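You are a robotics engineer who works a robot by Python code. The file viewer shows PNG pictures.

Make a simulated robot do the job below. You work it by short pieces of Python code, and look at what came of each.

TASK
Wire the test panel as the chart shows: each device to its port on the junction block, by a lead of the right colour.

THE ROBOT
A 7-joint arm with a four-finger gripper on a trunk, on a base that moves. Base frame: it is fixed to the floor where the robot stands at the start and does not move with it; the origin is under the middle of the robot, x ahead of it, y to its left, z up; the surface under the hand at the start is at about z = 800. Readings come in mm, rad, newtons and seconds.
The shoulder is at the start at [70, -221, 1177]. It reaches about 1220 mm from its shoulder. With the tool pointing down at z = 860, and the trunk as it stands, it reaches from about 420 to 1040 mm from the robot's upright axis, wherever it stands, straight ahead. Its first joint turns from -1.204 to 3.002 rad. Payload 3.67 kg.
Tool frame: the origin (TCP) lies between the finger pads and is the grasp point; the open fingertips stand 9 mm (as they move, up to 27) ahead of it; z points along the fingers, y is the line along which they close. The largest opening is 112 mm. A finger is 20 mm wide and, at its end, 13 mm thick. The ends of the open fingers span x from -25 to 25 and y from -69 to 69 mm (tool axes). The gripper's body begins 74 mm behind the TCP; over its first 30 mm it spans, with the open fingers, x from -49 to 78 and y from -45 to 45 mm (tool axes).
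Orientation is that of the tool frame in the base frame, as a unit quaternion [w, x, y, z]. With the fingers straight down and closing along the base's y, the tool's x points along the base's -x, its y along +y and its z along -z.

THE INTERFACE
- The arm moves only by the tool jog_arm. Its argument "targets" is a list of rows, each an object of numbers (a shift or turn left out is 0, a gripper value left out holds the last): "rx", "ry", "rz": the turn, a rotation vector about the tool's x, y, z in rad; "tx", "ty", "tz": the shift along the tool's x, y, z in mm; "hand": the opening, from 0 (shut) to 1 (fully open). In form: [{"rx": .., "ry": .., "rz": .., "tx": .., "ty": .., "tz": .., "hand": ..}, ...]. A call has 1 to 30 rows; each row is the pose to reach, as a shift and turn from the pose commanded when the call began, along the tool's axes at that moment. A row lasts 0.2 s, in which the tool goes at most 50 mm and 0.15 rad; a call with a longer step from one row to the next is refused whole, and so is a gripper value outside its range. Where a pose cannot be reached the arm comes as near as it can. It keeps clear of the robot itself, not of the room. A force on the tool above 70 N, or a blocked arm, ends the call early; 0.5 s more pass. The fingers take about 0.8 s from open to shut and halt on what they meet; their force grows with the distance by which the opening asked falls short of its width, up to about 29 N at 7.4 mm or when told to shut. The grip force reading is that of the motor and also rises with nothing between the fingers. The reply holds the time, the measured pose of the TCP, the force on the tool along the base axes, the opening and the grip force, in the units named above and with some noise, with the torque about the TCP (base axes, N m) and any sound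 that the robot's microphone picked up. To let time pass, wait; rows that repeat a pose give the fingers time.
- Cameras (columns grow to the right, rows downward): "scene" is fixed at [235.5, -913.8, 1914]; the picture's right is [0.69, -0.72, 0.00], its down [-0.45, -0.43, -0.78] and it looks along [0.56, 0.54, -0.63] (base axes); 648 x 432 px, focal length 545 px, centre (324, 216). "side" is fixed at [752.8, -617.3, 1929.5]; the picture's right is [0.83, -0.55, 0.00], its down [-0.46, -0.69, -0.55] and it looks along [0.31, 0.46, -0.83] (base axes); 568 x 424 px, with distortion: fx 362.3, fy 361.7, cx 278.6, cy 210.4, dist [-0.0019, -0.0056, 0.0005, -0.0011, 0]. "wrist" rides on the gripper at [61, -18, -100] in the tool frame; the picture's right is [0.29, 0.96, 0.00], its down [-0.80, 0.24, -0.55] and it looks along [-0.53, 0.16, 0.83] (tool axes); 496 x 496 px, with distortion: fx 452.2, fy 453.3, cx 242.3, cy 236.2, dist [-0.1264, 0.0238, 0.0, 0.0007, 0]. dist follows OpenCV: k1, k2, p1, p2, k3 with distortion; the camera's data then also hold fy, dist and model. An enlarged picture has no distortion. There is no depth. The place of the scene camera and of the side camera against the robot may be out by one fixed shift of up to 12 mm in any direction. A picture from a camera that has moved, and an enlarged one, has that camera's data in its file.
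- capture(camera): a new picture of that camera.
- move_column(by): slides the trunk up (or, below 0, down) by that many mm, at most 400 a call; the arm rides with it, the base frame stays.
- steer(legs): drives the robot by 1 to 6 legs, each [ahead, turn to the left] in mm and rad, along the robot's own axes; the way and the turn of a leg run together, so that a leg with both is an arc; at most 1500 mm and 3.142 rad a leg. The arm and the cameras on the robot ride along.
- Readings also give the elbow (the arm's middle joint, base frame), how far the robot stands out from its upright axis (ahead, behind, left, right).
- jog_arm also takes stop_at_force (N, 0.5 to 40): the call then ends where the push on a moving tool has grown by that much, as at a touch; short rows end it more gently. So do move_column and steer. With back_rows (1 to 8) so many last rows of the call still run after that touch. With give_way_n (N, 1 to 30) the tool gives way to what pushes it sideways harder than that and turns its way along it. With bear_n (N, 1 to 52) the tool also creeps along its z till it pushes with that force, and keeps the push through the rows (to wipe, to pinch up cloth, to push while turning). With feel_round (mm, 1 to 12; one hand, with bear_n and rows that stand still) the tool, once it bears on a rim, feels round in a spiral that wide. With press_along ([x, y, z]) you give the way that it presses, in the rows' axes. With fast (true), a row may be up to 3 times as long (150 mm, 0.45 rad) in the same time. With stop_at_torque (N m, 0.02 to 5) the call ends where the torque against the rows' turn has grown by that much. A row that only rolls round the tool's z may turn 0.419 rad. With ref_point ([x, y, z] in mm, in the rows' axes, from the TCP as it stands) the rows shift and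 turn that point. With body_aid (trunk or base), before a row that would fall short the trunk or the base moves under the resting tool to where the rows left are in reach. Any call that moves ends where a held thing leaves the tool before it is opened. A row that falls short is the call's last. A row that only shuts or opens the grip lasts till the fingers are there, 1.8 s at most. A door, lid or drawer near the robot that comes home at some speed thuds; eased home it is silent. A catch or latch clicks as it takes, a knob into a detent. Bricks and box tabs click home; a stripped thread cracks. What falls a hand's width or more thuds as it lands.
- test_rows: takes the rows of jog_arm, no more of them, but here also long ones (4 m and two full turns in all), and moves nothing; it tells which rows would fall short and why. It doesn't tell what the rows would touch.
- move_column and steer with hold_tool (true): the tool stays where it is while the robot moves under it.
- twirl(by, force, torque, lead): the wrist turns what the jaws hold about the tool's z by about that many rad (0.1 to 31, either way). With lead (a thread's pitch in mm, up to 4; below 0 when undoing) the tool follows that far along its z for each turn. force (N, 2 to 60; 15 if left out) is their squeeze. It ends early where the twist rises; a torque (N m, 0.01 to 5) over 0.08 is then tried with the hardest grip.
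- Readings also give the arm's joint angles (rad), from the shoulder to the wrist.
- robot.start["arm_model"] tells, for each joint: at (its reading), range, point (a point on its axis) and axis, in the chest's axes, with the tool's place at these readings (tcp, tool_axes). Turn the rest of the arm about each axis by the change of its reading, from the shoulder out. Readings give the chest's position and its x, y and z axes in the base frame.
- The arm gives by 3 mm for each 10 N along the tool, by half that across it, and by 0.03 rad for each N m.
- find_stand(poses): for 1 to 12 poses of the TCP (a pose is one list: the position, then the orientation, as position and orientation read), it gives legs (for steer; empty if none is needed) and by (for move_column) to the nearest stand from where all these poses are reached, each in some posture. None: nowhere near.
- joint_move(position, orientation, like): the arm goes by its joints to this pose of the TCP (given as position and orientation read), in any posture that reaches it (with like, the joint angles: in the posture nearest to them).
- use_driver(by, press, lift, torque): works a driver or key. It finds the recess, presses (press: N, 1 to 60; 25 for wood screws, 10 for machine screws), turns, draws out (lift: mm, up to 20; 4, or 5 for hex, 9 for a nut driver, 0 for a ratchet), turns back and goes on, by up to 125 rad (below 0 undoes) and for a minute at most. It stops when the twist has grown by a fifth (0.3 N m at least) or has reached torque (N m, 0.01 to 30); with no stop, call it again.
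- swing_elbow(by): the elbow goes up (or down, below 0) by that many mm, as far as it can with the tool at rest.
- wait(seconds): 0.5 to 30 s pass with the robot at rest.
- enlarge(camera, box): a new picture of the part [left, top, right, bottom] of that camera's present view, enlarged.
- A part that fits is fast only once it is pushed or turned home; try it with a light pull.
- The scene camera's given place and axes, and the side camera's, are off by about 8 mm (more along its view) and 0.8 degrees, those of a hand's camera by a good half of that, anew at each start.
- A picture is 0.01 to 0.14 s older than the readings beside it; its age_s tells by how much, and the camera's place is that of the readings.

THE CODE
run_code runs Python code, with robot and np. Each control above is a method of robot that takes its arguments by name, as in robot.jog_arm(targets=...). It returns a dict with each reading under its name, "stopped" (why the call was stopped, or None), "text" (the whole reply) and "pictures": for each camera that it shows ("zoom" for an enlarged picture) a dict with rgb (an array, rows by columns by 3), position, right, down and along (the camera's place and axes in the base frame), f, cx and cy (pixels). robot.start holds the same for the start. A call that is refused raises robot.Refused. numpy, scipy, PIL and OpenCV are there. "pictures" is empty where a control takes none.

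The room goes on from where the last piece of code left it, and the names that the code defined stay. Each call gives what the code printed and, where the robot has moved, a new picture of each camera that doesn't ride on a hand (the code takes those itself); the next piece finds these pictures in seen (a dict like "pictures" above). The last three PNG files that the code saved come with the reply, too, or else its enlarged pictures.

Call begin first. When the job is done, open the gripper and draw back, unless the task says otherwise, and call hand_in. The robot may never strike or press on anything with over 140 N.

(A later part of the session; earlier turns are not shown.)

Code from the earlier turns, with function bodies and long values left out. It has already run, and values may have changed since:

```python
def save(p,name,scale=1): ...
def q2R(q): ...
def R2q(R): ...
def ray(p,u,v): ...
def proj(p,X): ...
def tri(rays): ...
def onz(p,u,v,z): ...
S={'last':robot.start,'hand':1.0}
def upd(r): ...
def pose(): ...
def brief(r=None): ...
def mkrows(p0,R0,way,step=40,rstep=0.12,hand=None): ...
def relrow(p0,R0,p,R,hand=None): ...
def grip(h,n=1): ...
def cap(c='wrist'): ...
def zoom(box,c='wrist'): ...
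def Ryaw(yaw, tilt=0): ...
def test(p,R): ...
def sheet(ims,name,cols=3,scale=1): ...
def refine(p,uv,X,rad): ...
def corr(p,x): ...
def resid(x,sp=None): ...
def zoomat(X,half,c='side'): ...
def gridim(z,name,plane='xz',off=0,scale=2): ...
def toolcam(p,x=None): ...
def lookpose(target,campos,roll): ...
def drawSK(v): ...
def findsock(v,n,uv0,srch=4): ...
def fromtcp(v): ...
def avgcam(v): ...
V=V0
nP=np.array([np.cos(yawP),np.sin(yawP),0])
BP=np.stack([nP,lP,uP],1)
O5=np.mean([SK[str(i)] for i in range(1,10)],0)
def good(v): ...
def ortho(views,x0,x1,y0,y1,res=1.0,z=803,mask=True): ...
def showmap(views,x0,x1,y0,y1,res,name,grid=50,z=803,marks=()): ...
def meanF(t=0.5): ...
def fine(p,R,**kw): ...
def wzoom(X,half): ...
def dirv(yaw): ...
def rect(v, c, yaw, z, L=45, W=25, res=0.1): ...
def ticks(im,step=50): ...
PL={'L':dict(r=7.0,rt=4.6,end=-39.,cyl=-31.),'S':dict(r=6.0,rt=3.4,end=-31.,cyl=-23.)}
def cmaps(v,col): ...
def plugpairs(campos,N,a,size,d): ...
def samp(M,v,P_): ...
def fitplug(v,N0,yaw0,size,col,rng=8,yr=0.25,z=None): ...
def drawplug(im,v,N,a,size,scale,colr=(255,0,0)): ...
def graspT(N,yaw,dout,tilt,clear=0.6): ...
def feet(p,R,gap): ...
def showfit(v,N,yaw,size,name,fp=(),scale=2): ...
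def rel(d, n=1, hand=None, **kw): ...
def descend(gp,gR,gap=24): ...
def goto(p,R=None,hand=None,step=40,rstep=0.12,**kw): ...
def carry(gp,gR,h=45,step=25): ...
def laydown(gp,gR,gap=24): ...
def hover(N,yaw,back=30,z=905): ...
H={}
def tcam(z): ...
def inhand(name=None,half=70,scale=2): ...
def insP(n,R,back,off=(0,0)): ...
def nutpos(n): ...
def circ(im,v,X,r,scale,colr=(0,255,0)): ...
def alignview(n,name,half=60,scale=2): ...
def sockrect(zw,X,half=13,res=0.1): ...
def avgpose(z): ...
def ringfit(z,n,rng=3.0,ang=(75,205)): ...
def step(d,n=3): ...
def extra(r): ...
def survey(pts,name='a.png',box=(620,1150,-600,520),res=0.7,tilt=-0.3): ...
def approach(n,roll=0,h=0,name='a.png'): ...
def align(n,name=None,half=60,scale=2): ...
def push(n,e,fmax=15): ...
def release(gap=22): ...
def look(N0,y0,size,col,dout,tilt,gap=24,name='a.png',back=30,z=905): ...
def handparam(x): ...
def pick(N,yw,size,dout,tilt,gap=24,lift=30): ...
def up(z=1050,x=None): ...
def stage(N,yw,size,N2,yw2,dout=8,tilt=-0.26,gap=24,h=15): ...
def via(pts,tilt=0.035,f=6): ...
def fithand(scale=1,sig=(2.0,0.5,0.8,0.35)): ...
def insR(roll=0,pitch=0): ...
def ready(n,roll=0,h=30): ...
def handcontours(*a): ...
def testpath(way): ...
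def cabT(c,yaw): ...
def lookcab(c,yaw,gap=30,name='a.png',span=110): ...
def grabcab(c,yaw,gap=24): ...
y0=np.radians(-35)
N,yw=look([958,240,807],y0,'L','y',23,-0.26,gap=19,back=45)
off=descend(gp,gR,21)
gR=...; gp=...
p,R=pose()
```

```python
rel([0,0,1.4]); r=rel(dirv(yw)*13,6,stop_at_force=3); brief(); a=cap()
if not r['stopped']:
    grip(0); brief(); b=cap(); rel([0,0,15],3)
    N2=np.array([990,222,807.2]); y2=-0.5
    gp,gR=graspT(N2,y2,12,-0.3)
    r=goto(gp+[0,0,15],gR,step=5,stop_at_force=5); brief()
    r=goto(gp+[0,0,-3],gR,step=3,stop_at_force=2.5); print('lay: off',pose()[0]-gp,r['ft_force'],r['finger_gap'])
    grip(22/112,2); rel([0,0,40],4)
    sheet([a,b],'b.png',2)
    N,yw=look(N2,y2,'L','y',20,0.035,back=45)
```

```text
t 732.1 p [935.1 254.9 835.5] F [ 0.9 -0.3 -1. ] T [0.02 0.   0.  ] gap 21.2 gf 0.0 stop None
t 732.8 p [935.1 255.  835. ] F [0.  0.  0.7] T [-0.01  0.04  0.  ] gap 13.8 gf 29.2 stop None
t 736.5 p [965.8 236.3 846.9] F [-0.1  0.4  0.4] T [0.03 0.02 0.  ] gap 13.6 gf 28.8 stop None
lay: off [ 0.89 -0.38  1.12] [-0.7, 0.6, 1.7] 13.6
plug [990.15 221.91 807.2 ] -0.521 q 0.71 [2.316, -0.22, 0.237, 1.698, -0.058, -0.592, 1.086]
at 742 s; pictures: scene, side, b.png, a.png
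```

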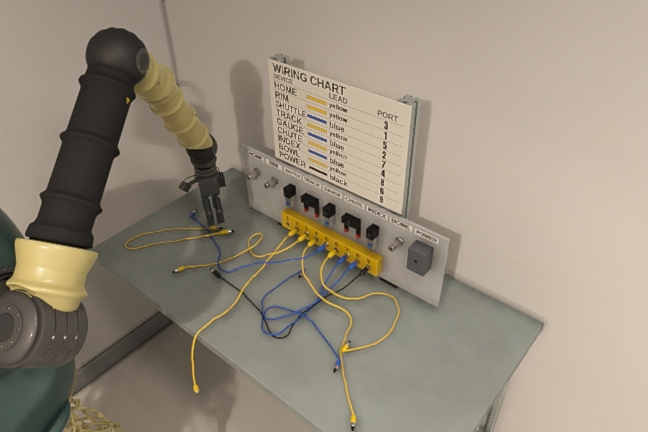

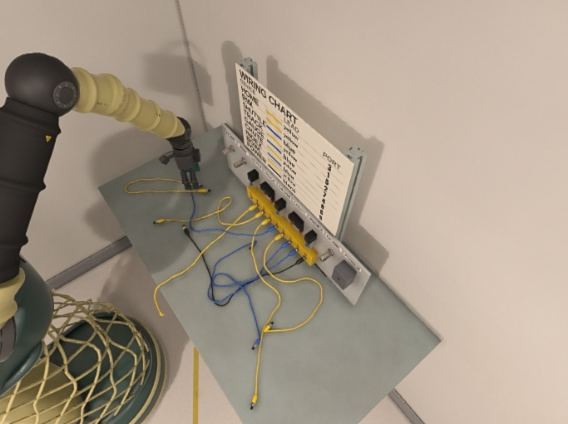

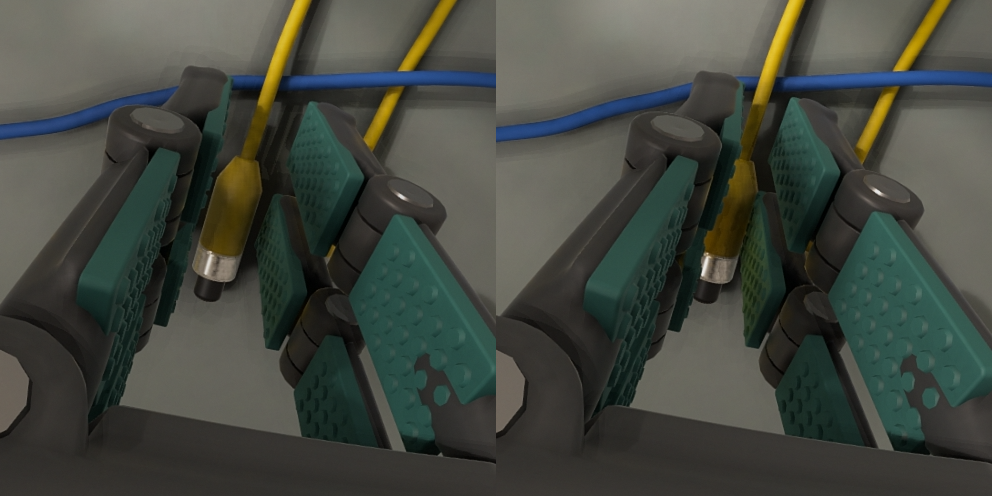

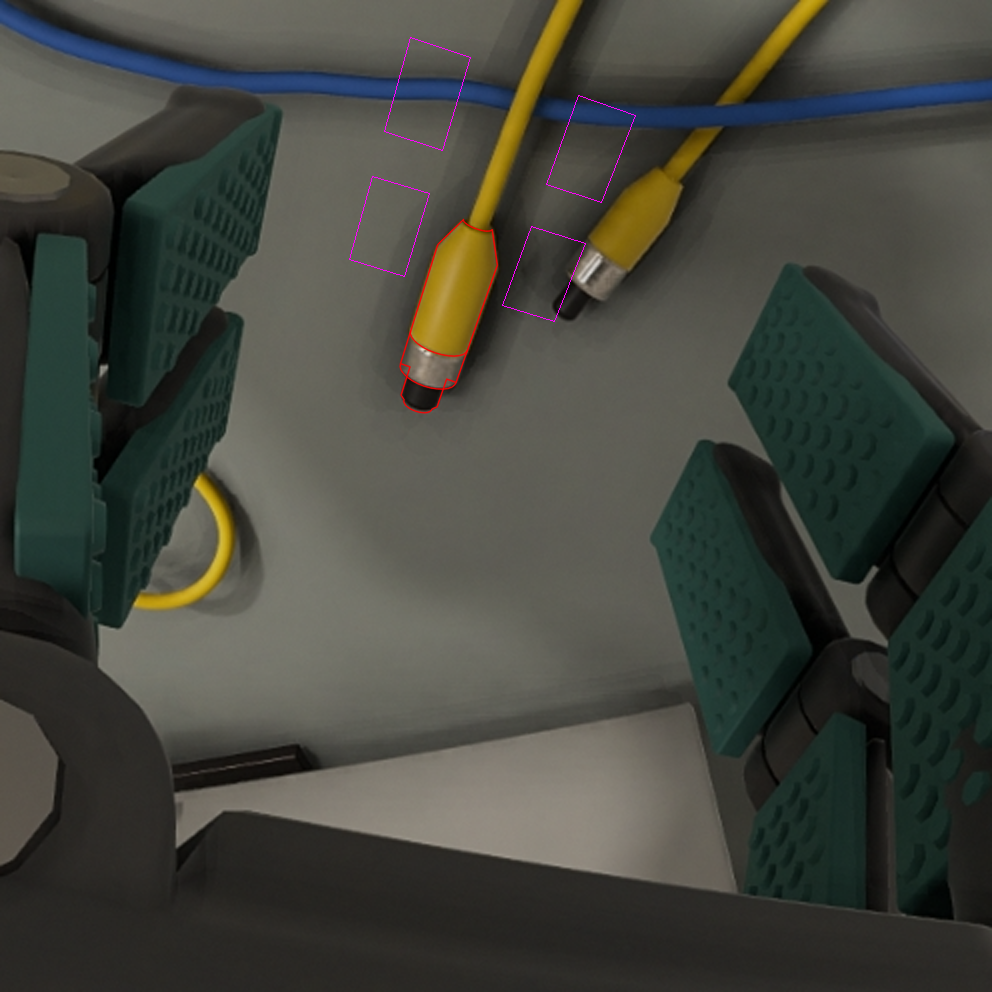

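```python
N2=np.array([998,172,807.2]); y2=-0.95
if stage(N+dirv(yw-np.pi/2)*1.0,yw,'L',N2,y2,dout=4,tilt=-0.12,gap=21,h=45):
    N,yw=look(N2,y2,'L','y',20,0.035,back=45)
```

```text
down: off [0.34 3.13 3.3 ] F [0.6, 0.7, 0.7] touch
fingers stand on something
at 747 s; pictures: scene, side
```

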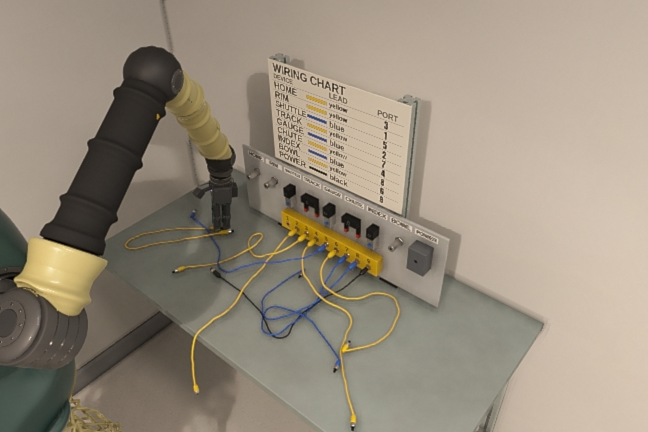

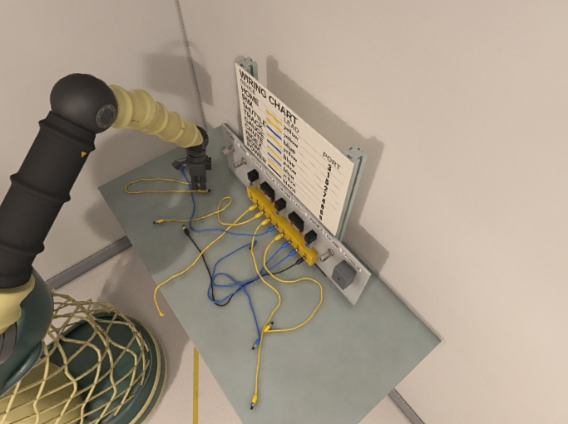

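```python
N,yw=look(N,yw,'L','y',0,-0.3,gap=20,back=45)
```

```text
plug [990.01 221.77 807.2 ] -0.53 q 0.73 [2.321, -0.232, 0.227, 1.696, -0.03, -0.6, 1.087]
at 749 s; pictures: scene, side, a.png
```

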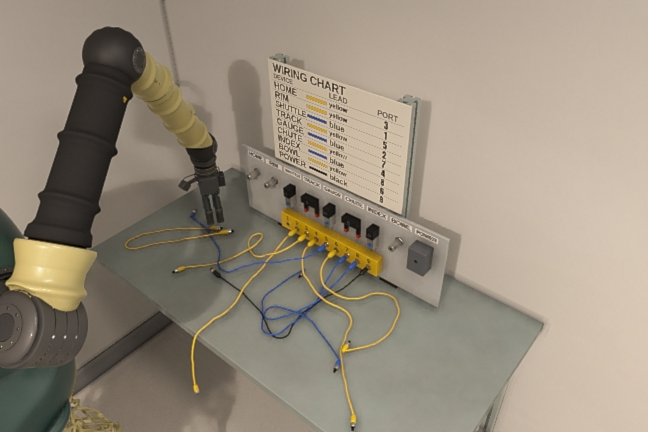

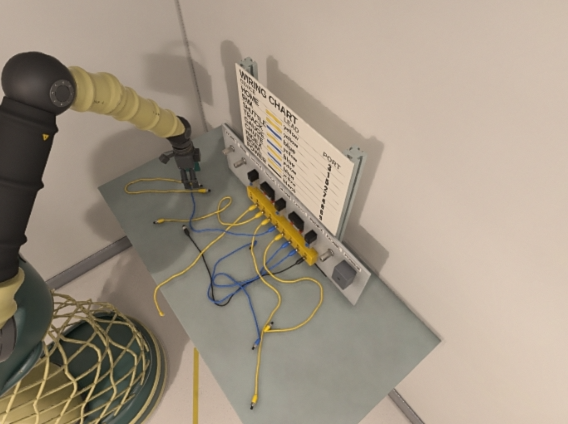

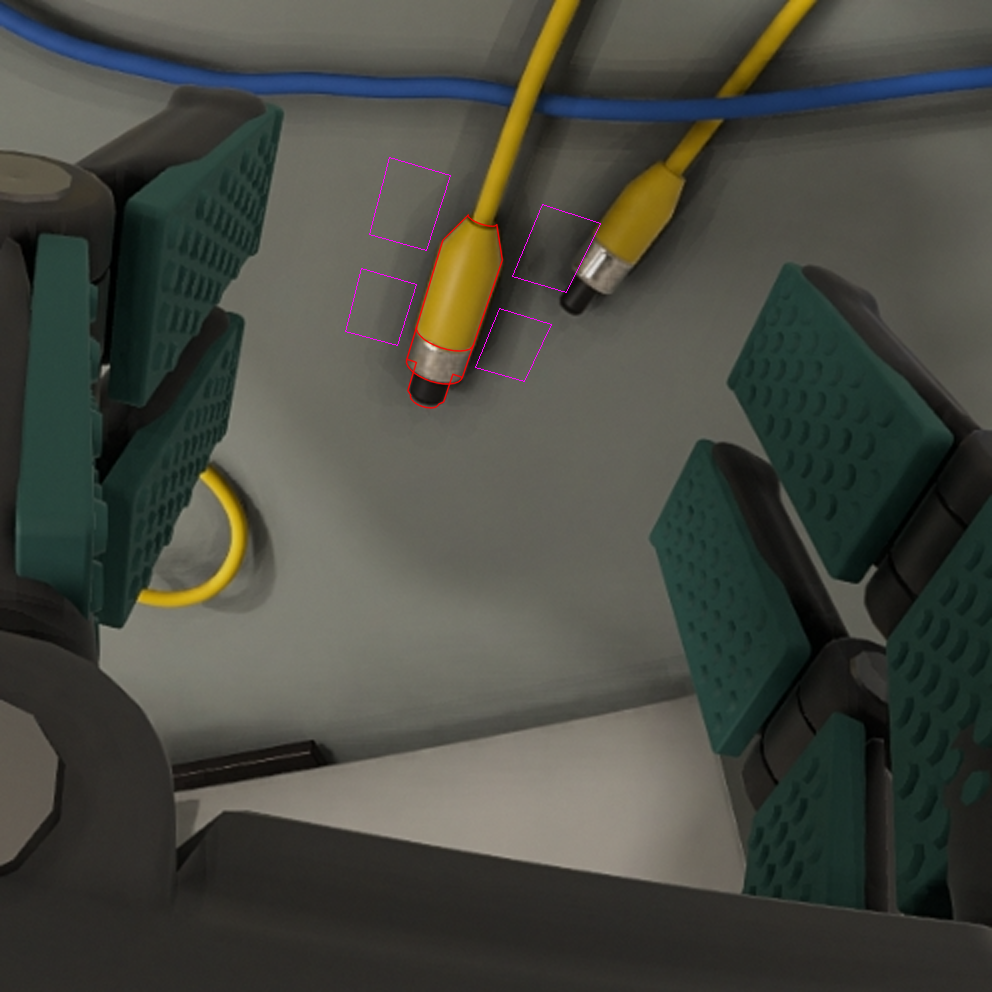

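```python
def descend(gp,gR,gap=24):
    fine(gp+[0,0,22],gR,hand=gap/112)
    if abs(S['last']['finger_gap']-gap)>1.5: grip(gap/112,2)
    p,_=avgpose(cap()); rel(gp+[0,0,15]-p,2)
    p,_=avgpose(cap()); d=gp+[0,0,-3]-p; d[:2]*=0.6
    r=rel(d,6,stop_at_force=2.5)
    p,_=avgpose(cap()); H['pg']=p; print('down: off',p-gp,'F',r['ft_force'],'touch' if r['stopped'] else 'no touch')
    return p-gp
if stage(N,yw,'L',N2,y2,dout=0,tilt=-0.3,gap=21,h=45):
    N,yw=look(N2,y2,'L','y',20,0.035,back=45)
```

```text
down: off [-0.27  0.32  0.08] F [-0.6, -0.9, 1.2] touch
t 752.9 p [975.7 230.4 833.9] F [0.  1.  0.7] T [-0.02 -0.03  0.01] gap 14.1 gf 28.7 stop None
lay: off [ 0.35 -0.44  0.02] [-0.1, 0.2, 0.9] 14.1
plug [997.56 172.12 807.2 ] -0.898 q 0.75 [2.318, -0.262, 0.115, 1.689, 0.155, -0.611, 1.316]
at 764 s; pictures: scene, side, a.png
```

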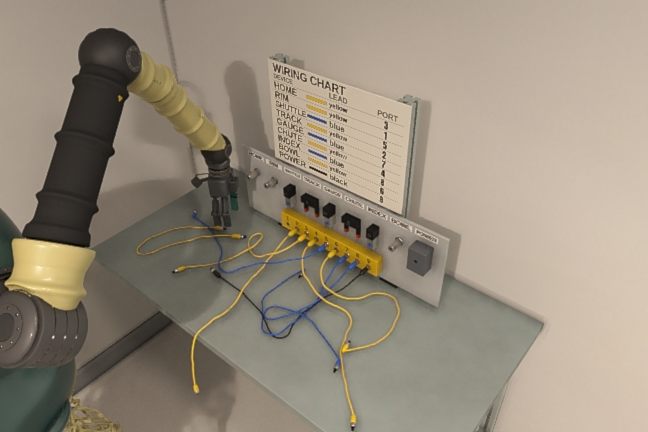

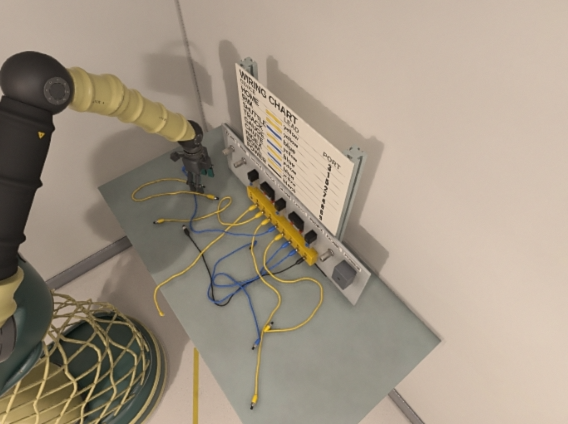

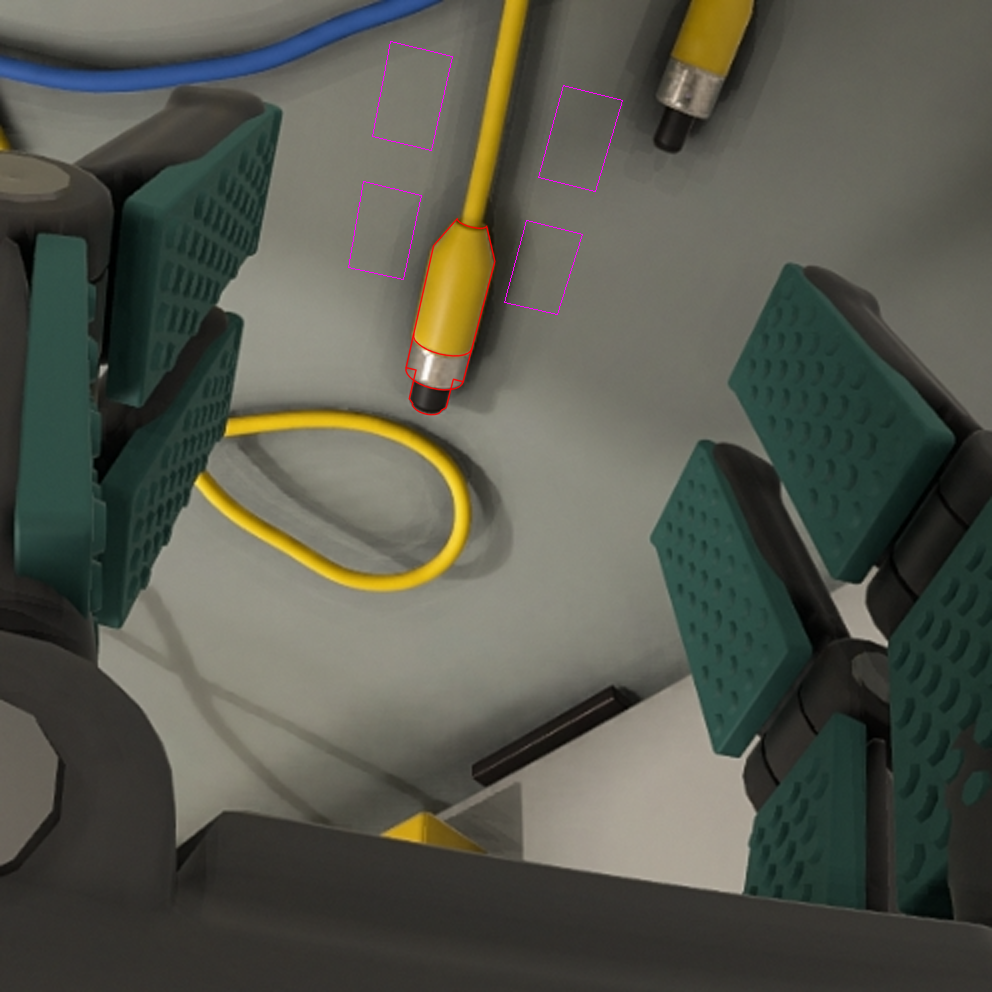

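```python
def pick(N,yw,size,dout,tilt,gap=24,lift=30):
    gp,gR=graspT(N,yw,dout,tilt); off=descend(gp,gR,gap)
    if off[2]>1.5:
        print('fingers stand on something'); rel([0,0,30],3); return False
    grip(0); brief()
    p=gp.copy(); p[2]-=0.6; p[:2]=H['pg'][:2]
    H['N']=gR.T@(N-p); H['N'][1]=0; H['a']=gR.T@dirv(yw); H['size']=size
    H['N0']=H['N'].copy(); H['a0']=H['a'].copy(); H['gs']=(dout+min(dout+20,-PL[size]['cyl']))/2
    rel([0,0,lift],max(4,int(lift/8))); brief()
    return True
e=None
if pick(N,yw,'L',20,0.035,lift=60):
    if via([([975,120,950],-0.4)]): e=ready('1',0.42,45)
print(S['last']['elbow'])
```

```text
down: off [ 0.29 -0.58  0.26] F [-0.3, 0.1, 1.2] touch
t 768.4 p [969.4 207.9 828.2] F [ 0.8  0.8 -0.3] T [-0.01 -0.01  0.01] gap 14.3 gf 28.8 stop None
t 770.2 p [969.9 206.8 888.2] F [-0.4 -0.1 -0.5] T [-0.02  0.    0.  ] gap 14.3 gf 28.7 stop None
t 775.1 p [976.1 120.6 952.4] F [-0.8  0.5 -0.1] T [ 0.01  0.04 -0.02] gap 13.7 gf 28.0 stop None
F [ 0.01 -0.5  -0.74] [-14.87  -0.49  -0.18] [2.173, 0.506, 0.377, 1.728, -0.368, -0.492, 0.293]
in hand [-0.58  0.42  0.69 -0.02] [-43.96  -0.08  22.19] [-99.92  -1.96   3.43] -2.91
socket vs model [-0.    0.09  0.85] nose->socket [6.74 1.34 1.05] q 4.28
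[777.7, -274.9, 1419.3]
at 783 s; pictures: scene, side, a.png
```

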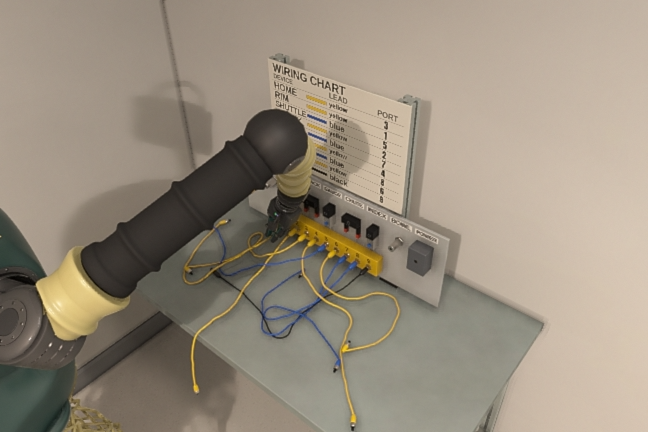

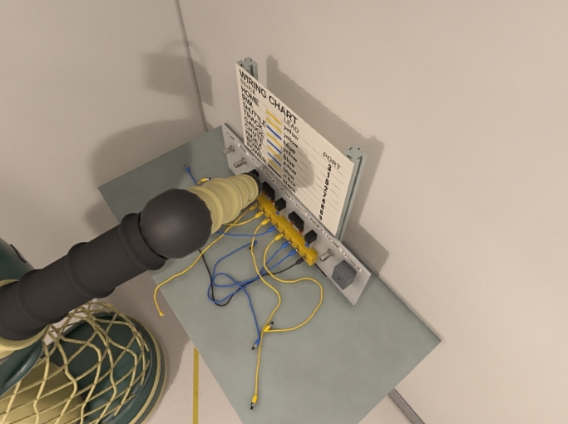

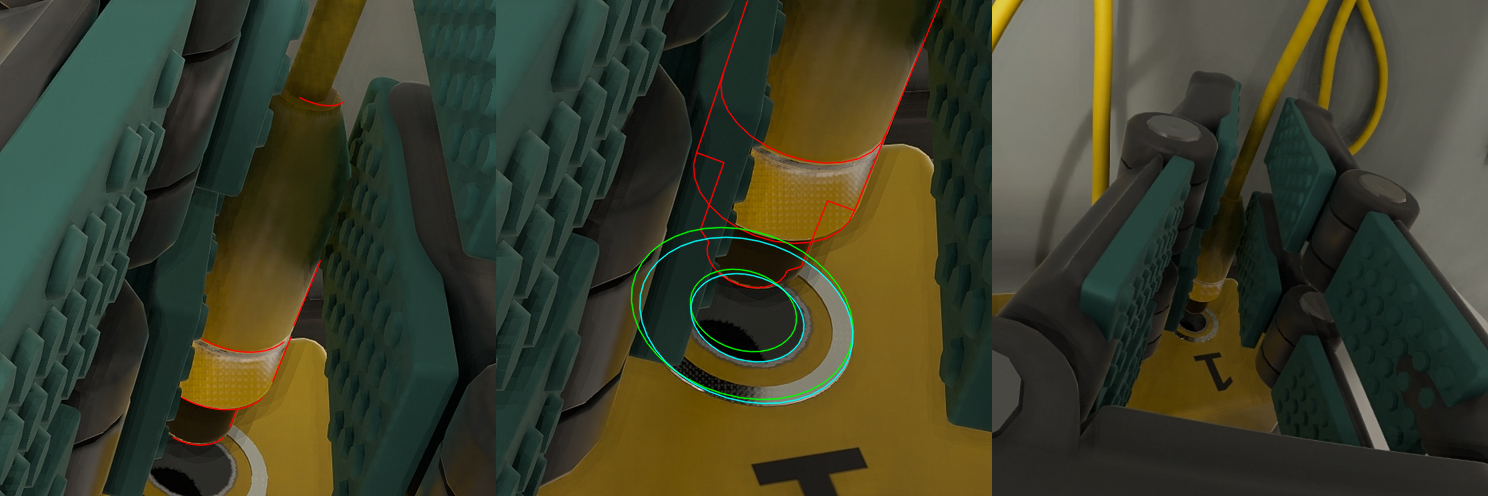

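```python
ok,ims=push('1',e); sheet(ims,'a.png',3)
if ok:
    release(); up()
    TV=survey([[820,250,1150],[800,-30,1150],[820,-330,1150]],box=(620,1150,-600,520),res=0.65,tilt=-0.32,name='b.png'); print(S['last']['joint angles'],S['last']['elbow'])
```

```text
socket vs model [-0.   -0.8   1.32] nose->socket [ 3.28 -0.46  0.33] q 4.58
-10.6:-0/0/0 | -8.5:-1/1/-1 | -8.4:-2/-0/-2 | -6.3:-5/-1/-0 | -5.0:-6/-1/-1 | -4.8:-7/-1/0 | -4.9:-9/-1/-1 | -3.2:-12/-1/-0 | -2.7:-9/-1/-1 | -0.1:-10/-1/-1 snap | -0.1:-13/1/-1
pull -0.0:-9/1/-2 | -0.0:-5/1/-1 | -0.1:-2/0/-2 | -0.1:3/1/-2 | -0.1:2/1/-2 | -0.1:6/1/-2
held True [ 2.77  1.01 -2.06]
t 801.5 p [1006.2   43.8  935.5] F [-0.8  0.3  0.2] T [-0.01 -0.06 -0.04] gap 21.5 gf 0.1 stop None
[2.957, 0.401, -0.429, 1.96, -0.318, -1.185, 0.124] [500.8, -312.9, 1642.8]
at 816 s; pictures: scene, side, a.png, b.png
```

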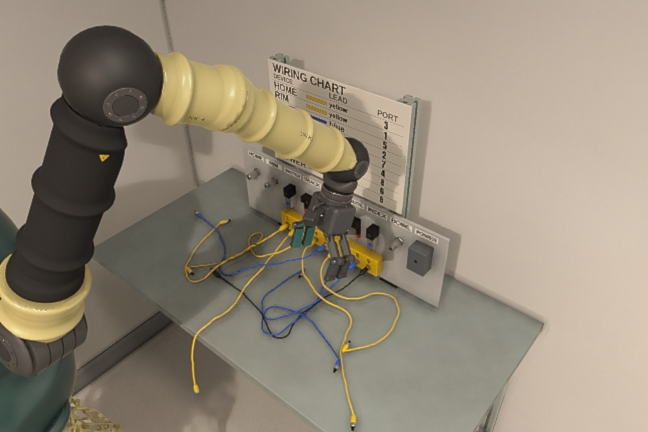

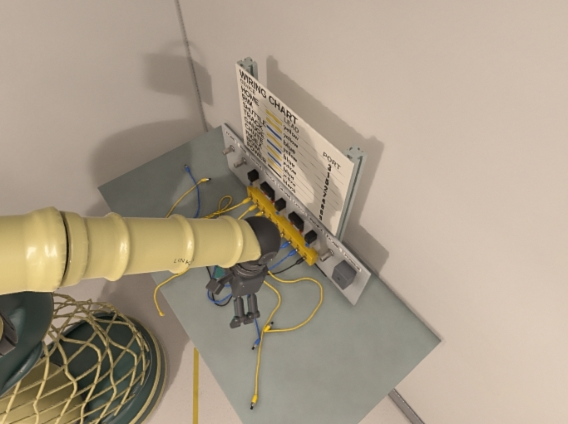

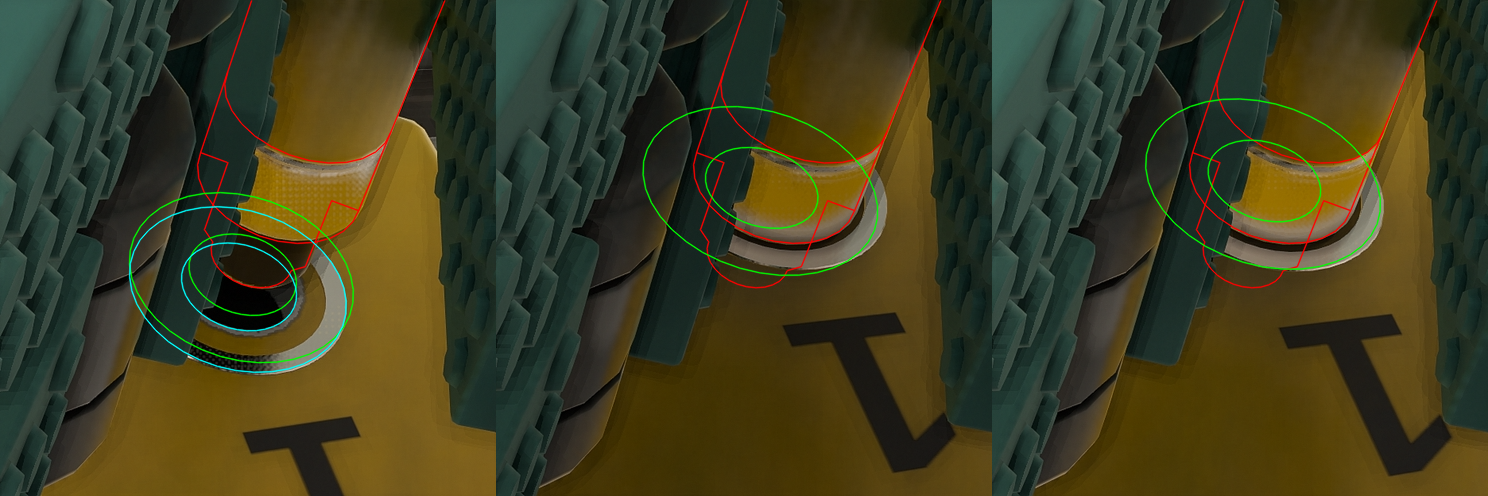

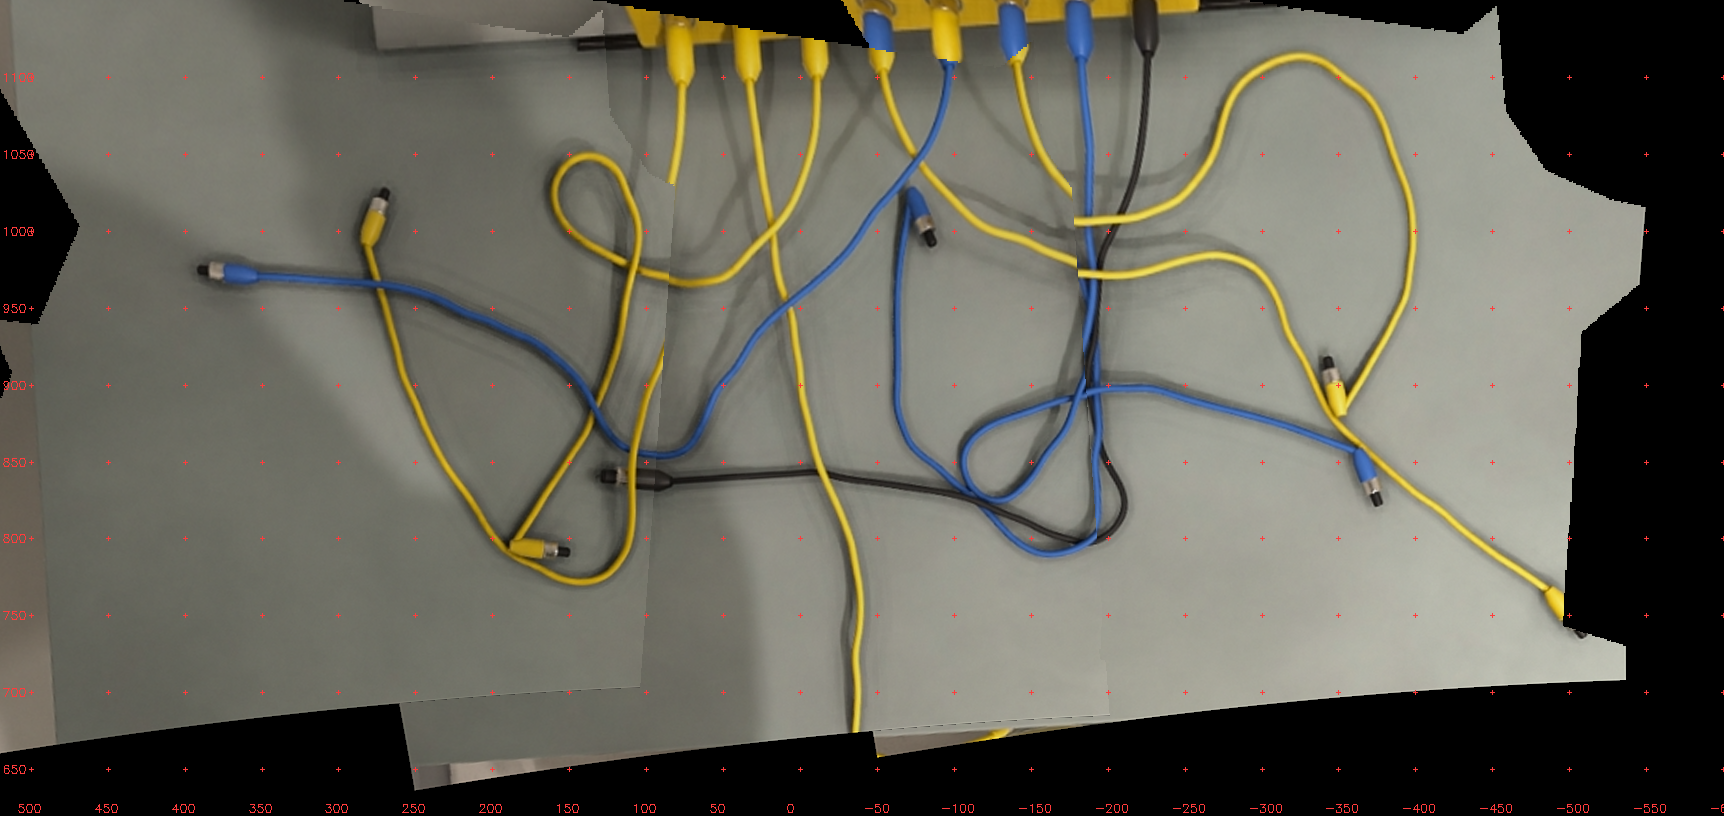

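```python
g1,g11,g0,g8=good(V[1]),good(V[11]),good(V[0]),good(V[8])
def pc(X): return (X-O5)@BP
# 'TRACK' label corner (top-right as read) and chart word 'black' seen in two views
X,e_=tri([ray(g1,501/2,768/2),ray(g11,712-496,355)]); print('label',pc(X),e_)
X,e_=tri([ray(good(V[0]),878/2,371/2),ray(g8,1327-992,628-496)]); print('plate bottom corner',pc(X),e_)
o,d_=ray(g8,1298-992,905-496); 
for dep in (30,35,40): print('plate top corner if depth',dep,pc(o+d_*((O5+nP*dep-o)@nP)/(d_@nP)))
X,e_=tri([ray(g0,572/2,830/2),ray(g11,925-496,411)]); print('chart bottom-left corner',pc(X),e_)
X,e_=tri([ray(g0,572/2,830/2),ray(g1,919/2,884/2)]); print('chart bottom-left corner',pc(X),e_)
goto([830,-70,1020],Ryaw(1.45,0))
lookcab([833,-62],1.42,20); print(S['last']['joint angles'],S['last']['elbow'])
```

```text
label [ 41.11  43.1  176.6 ] [0.05477508595526559, 0.05477508595519329]
plate bottom corner [ 32.48 360.41 -47.81] [0.056029908354786, 0.05602990835458252]
plate top corner if depth 30 [ 30.   358.72 188.54]
plate top corner if depth 35 [ 35.   360.33 188.26]
plate top corner if depth 40 [ 40.   361.94 187.98]
chart bottom-left corner [ 40.05 219.81 194.96] [2.198096355452712, 2.1980963554522917]
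chart bottom-left corner [ 28.09 217.85 200.48] [1.6621159261794238, 1.662115926179375]
[2.55, 0.365, 0.091, 2.251, -0.909, -0.456, -0.475] [674.7, -238.3, 1565.3]
at 822 s; pictures: scene, side, a.png
```

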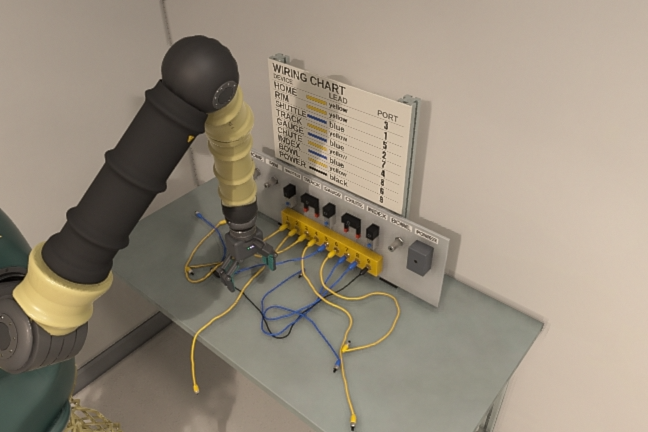

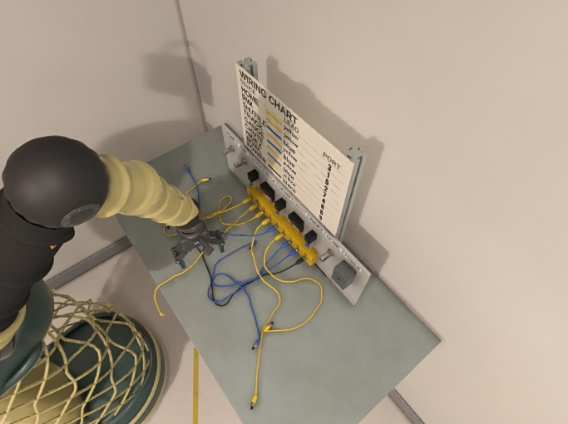

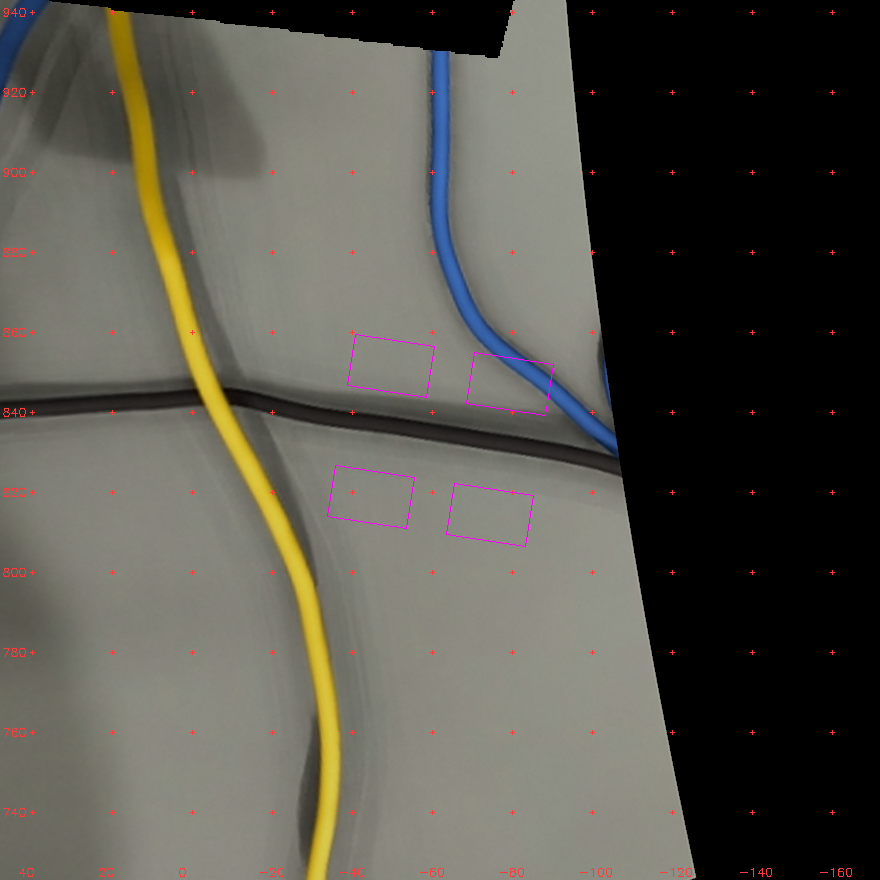

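```python
if grabcab([835,-55],1.42,13):
    rel([0,0,14],2)
    r=goto([800,-120,848],Ryaw(1.2,0),step=5,stop_at_force=3); brief()
    if not r['stopped']:
        r=goto([745,-205,848],Ryaw(1.0,0),step=5,stop_at_force=3); brief()
save(cap(),'a.png',1.5)
save(zoomat([820,-60,800],60,'side'),'b.png',2)
```

```text
down: off [-0.52 -0.05  1.35] F [0.2, 0.4, 0.3] touch
t 827.0 p [835.1 -54.9 828.5] F [-0.1  0.8  0.1] T [ 0.   -0.01 -0.01] gap 3.5 gf 27.9 stop None
t 831.4 p [ 802.2 -120.5  848.6] F [ 0.8 -0.3 -1.6] T [0.01 0.03 0.04] gap 3.8 gf 29.5 stop None
t 836.0 p [ 744.3 -204.6  846.8] F [ 0.4 -0.4  0.4] T [ 0.05 -0.03  0.02] gap 3.8 gf 29.2 stop None
at 837 s; pictures: scene, side, a.png, b.png
```

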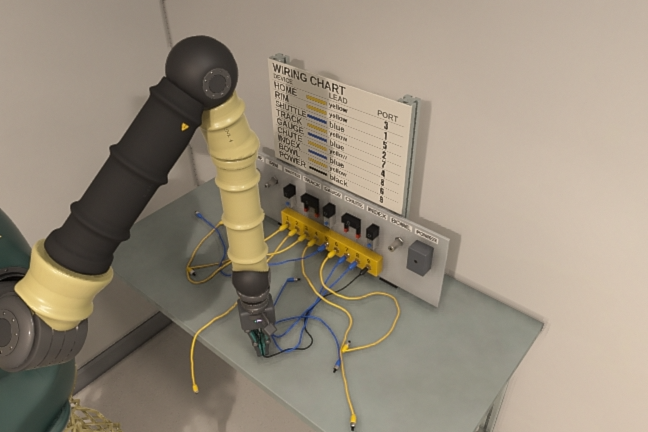

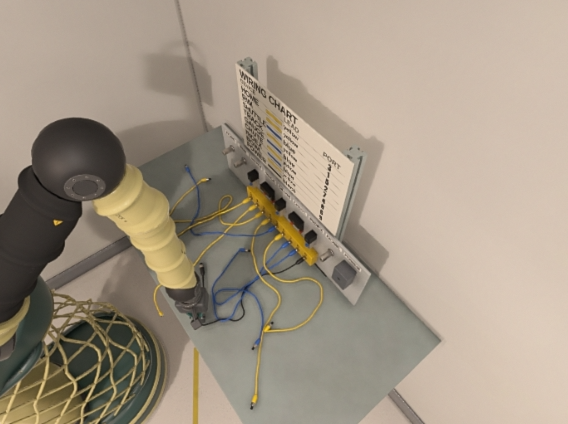

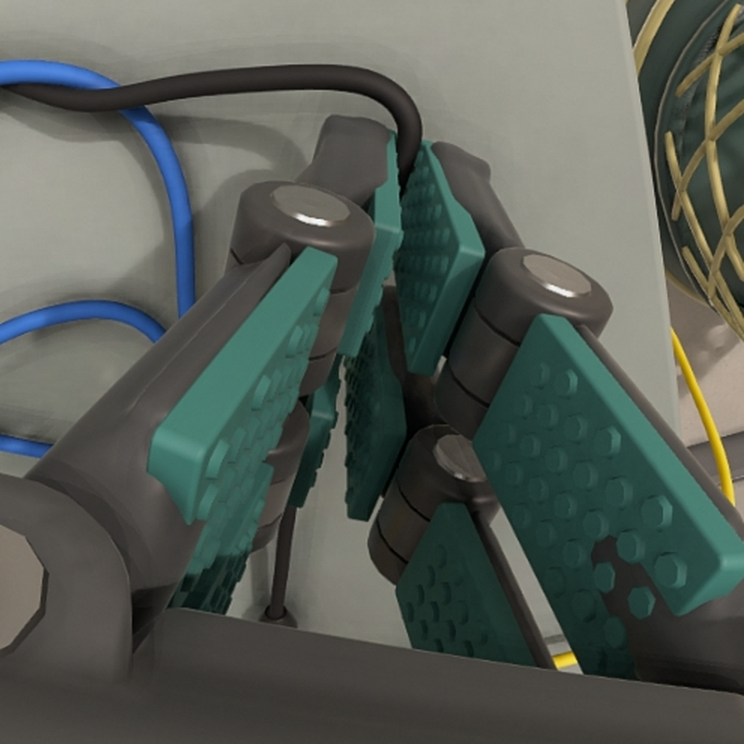

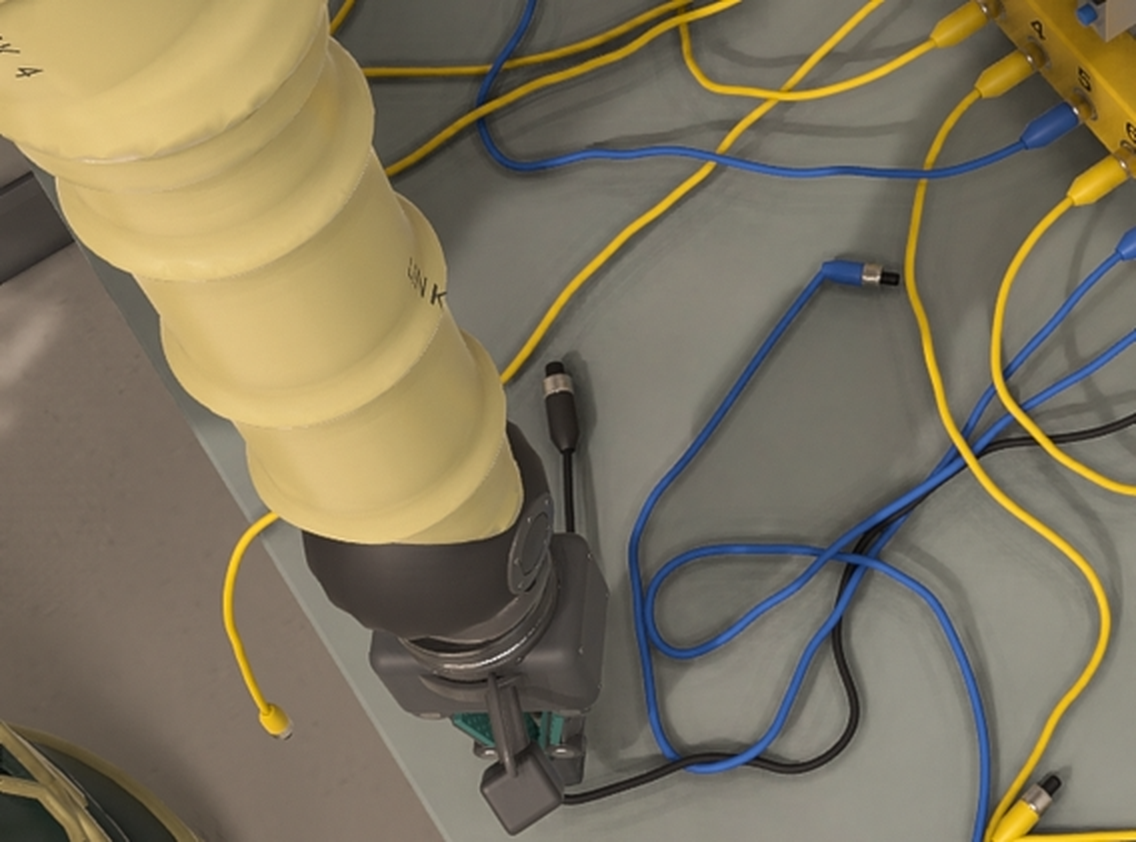

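```python
rel([0,0,-17],4,stop_at_force=3); grip(16/112,2); rel([0,0,60],5); up(1000)
goto([940,-70,1000],Ryaw(-0.3,0))
lookcab([955,-80],-0.3,14,span=130); print(S['last']['joint angles'],S['last']['elbow'])
```

```text
[2.449, 0.131, -0.079, 1.972, -0.126, -0.471, 0.487] [703.8, -117.8, 1555.3]
at 853 s; pictures: scene, side, a.png
```

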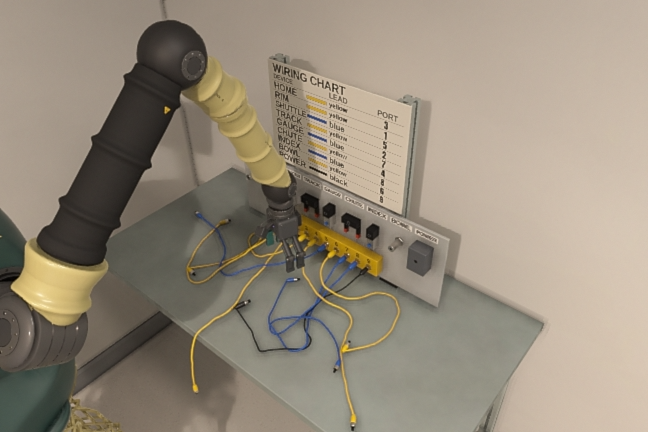

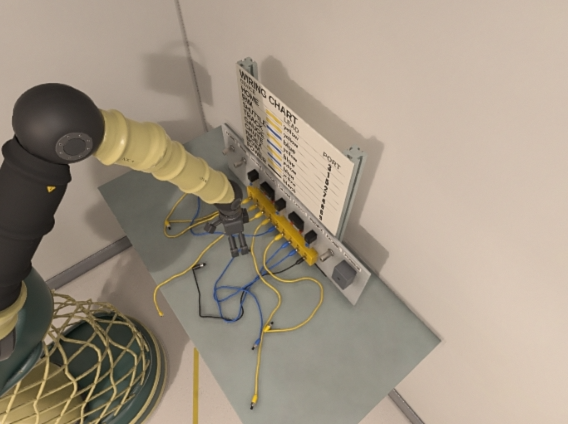

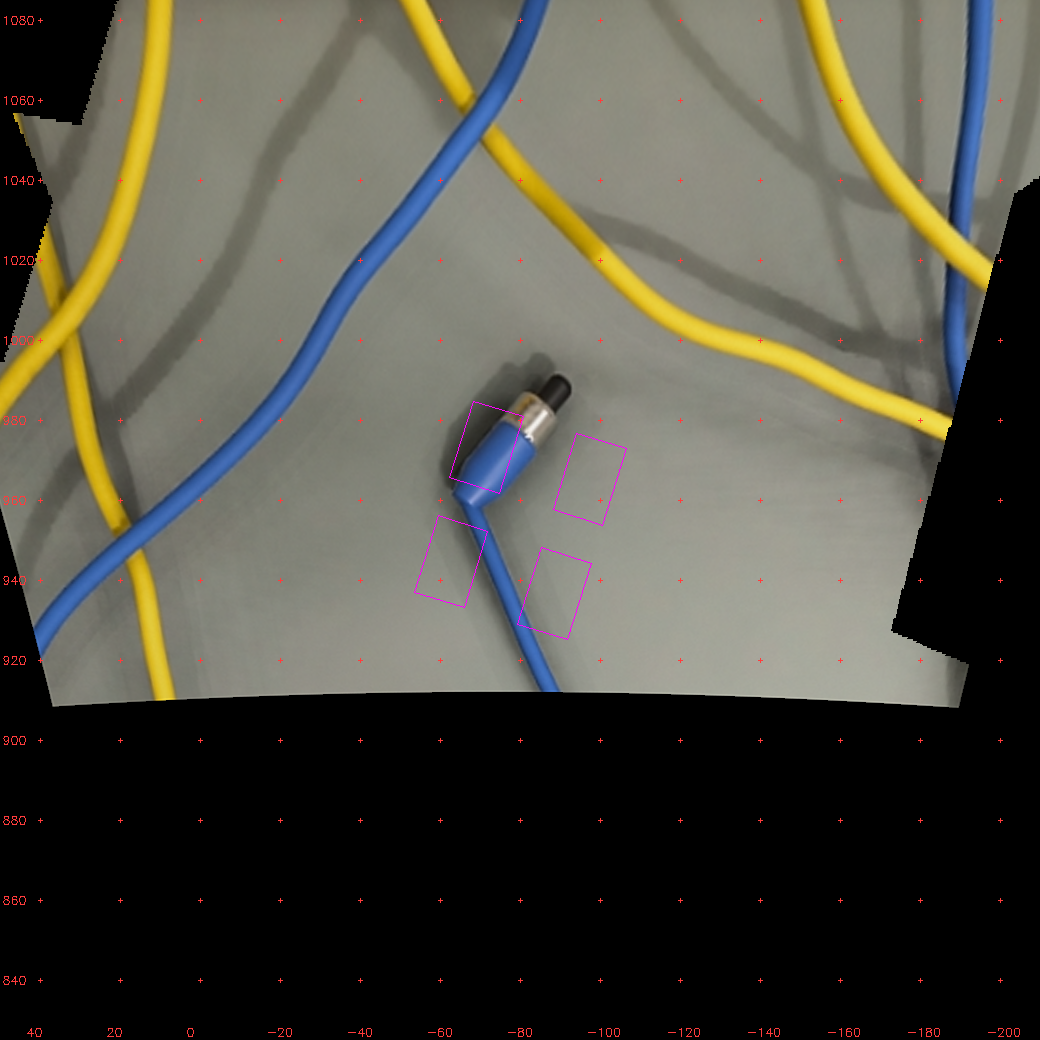

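```python
N,yw,q=fitplug(H['v'],np.array([984,-86,806.]),-0.66,'S','b'); print(N,yw,q)
rear=N-dirv(yw)*30; y2=0.33; N2=rear+dirv(y2)*27+np.array([-3,-8,0])
if stage(N,yw,'S',N2,y2,dout=3,tilt=-0.26,gap=21,h=8):
    N,yw=look(N2,y2,'S','b',10,0.02,gap=21,back=45)
```

```text
[980.89 -84.93 806.2 ] -0.6822694860105856 0.8114244740832908
down: off [-0.03 -1.33 -0.23] F [0.3, -0.4, 1.7] touch
t 857.2 p [965.6 -74.5 832.6] F [-0.9 -0.2  0.9] T [0.02 0.   0.03] gap 11.7 gf 28.8 stop None
lay: off [-0.62 -1.28 -0.22] [0.7, -0.4, 1.7] 11.7
plug [979.81 -66.1  806.2 ] 0.269 q 0.82 [2.433, 0.223, -0.017, 1.998, -0.375, -0.447, 0.077]
at 867 s; pictures: scene, side, a.png
```

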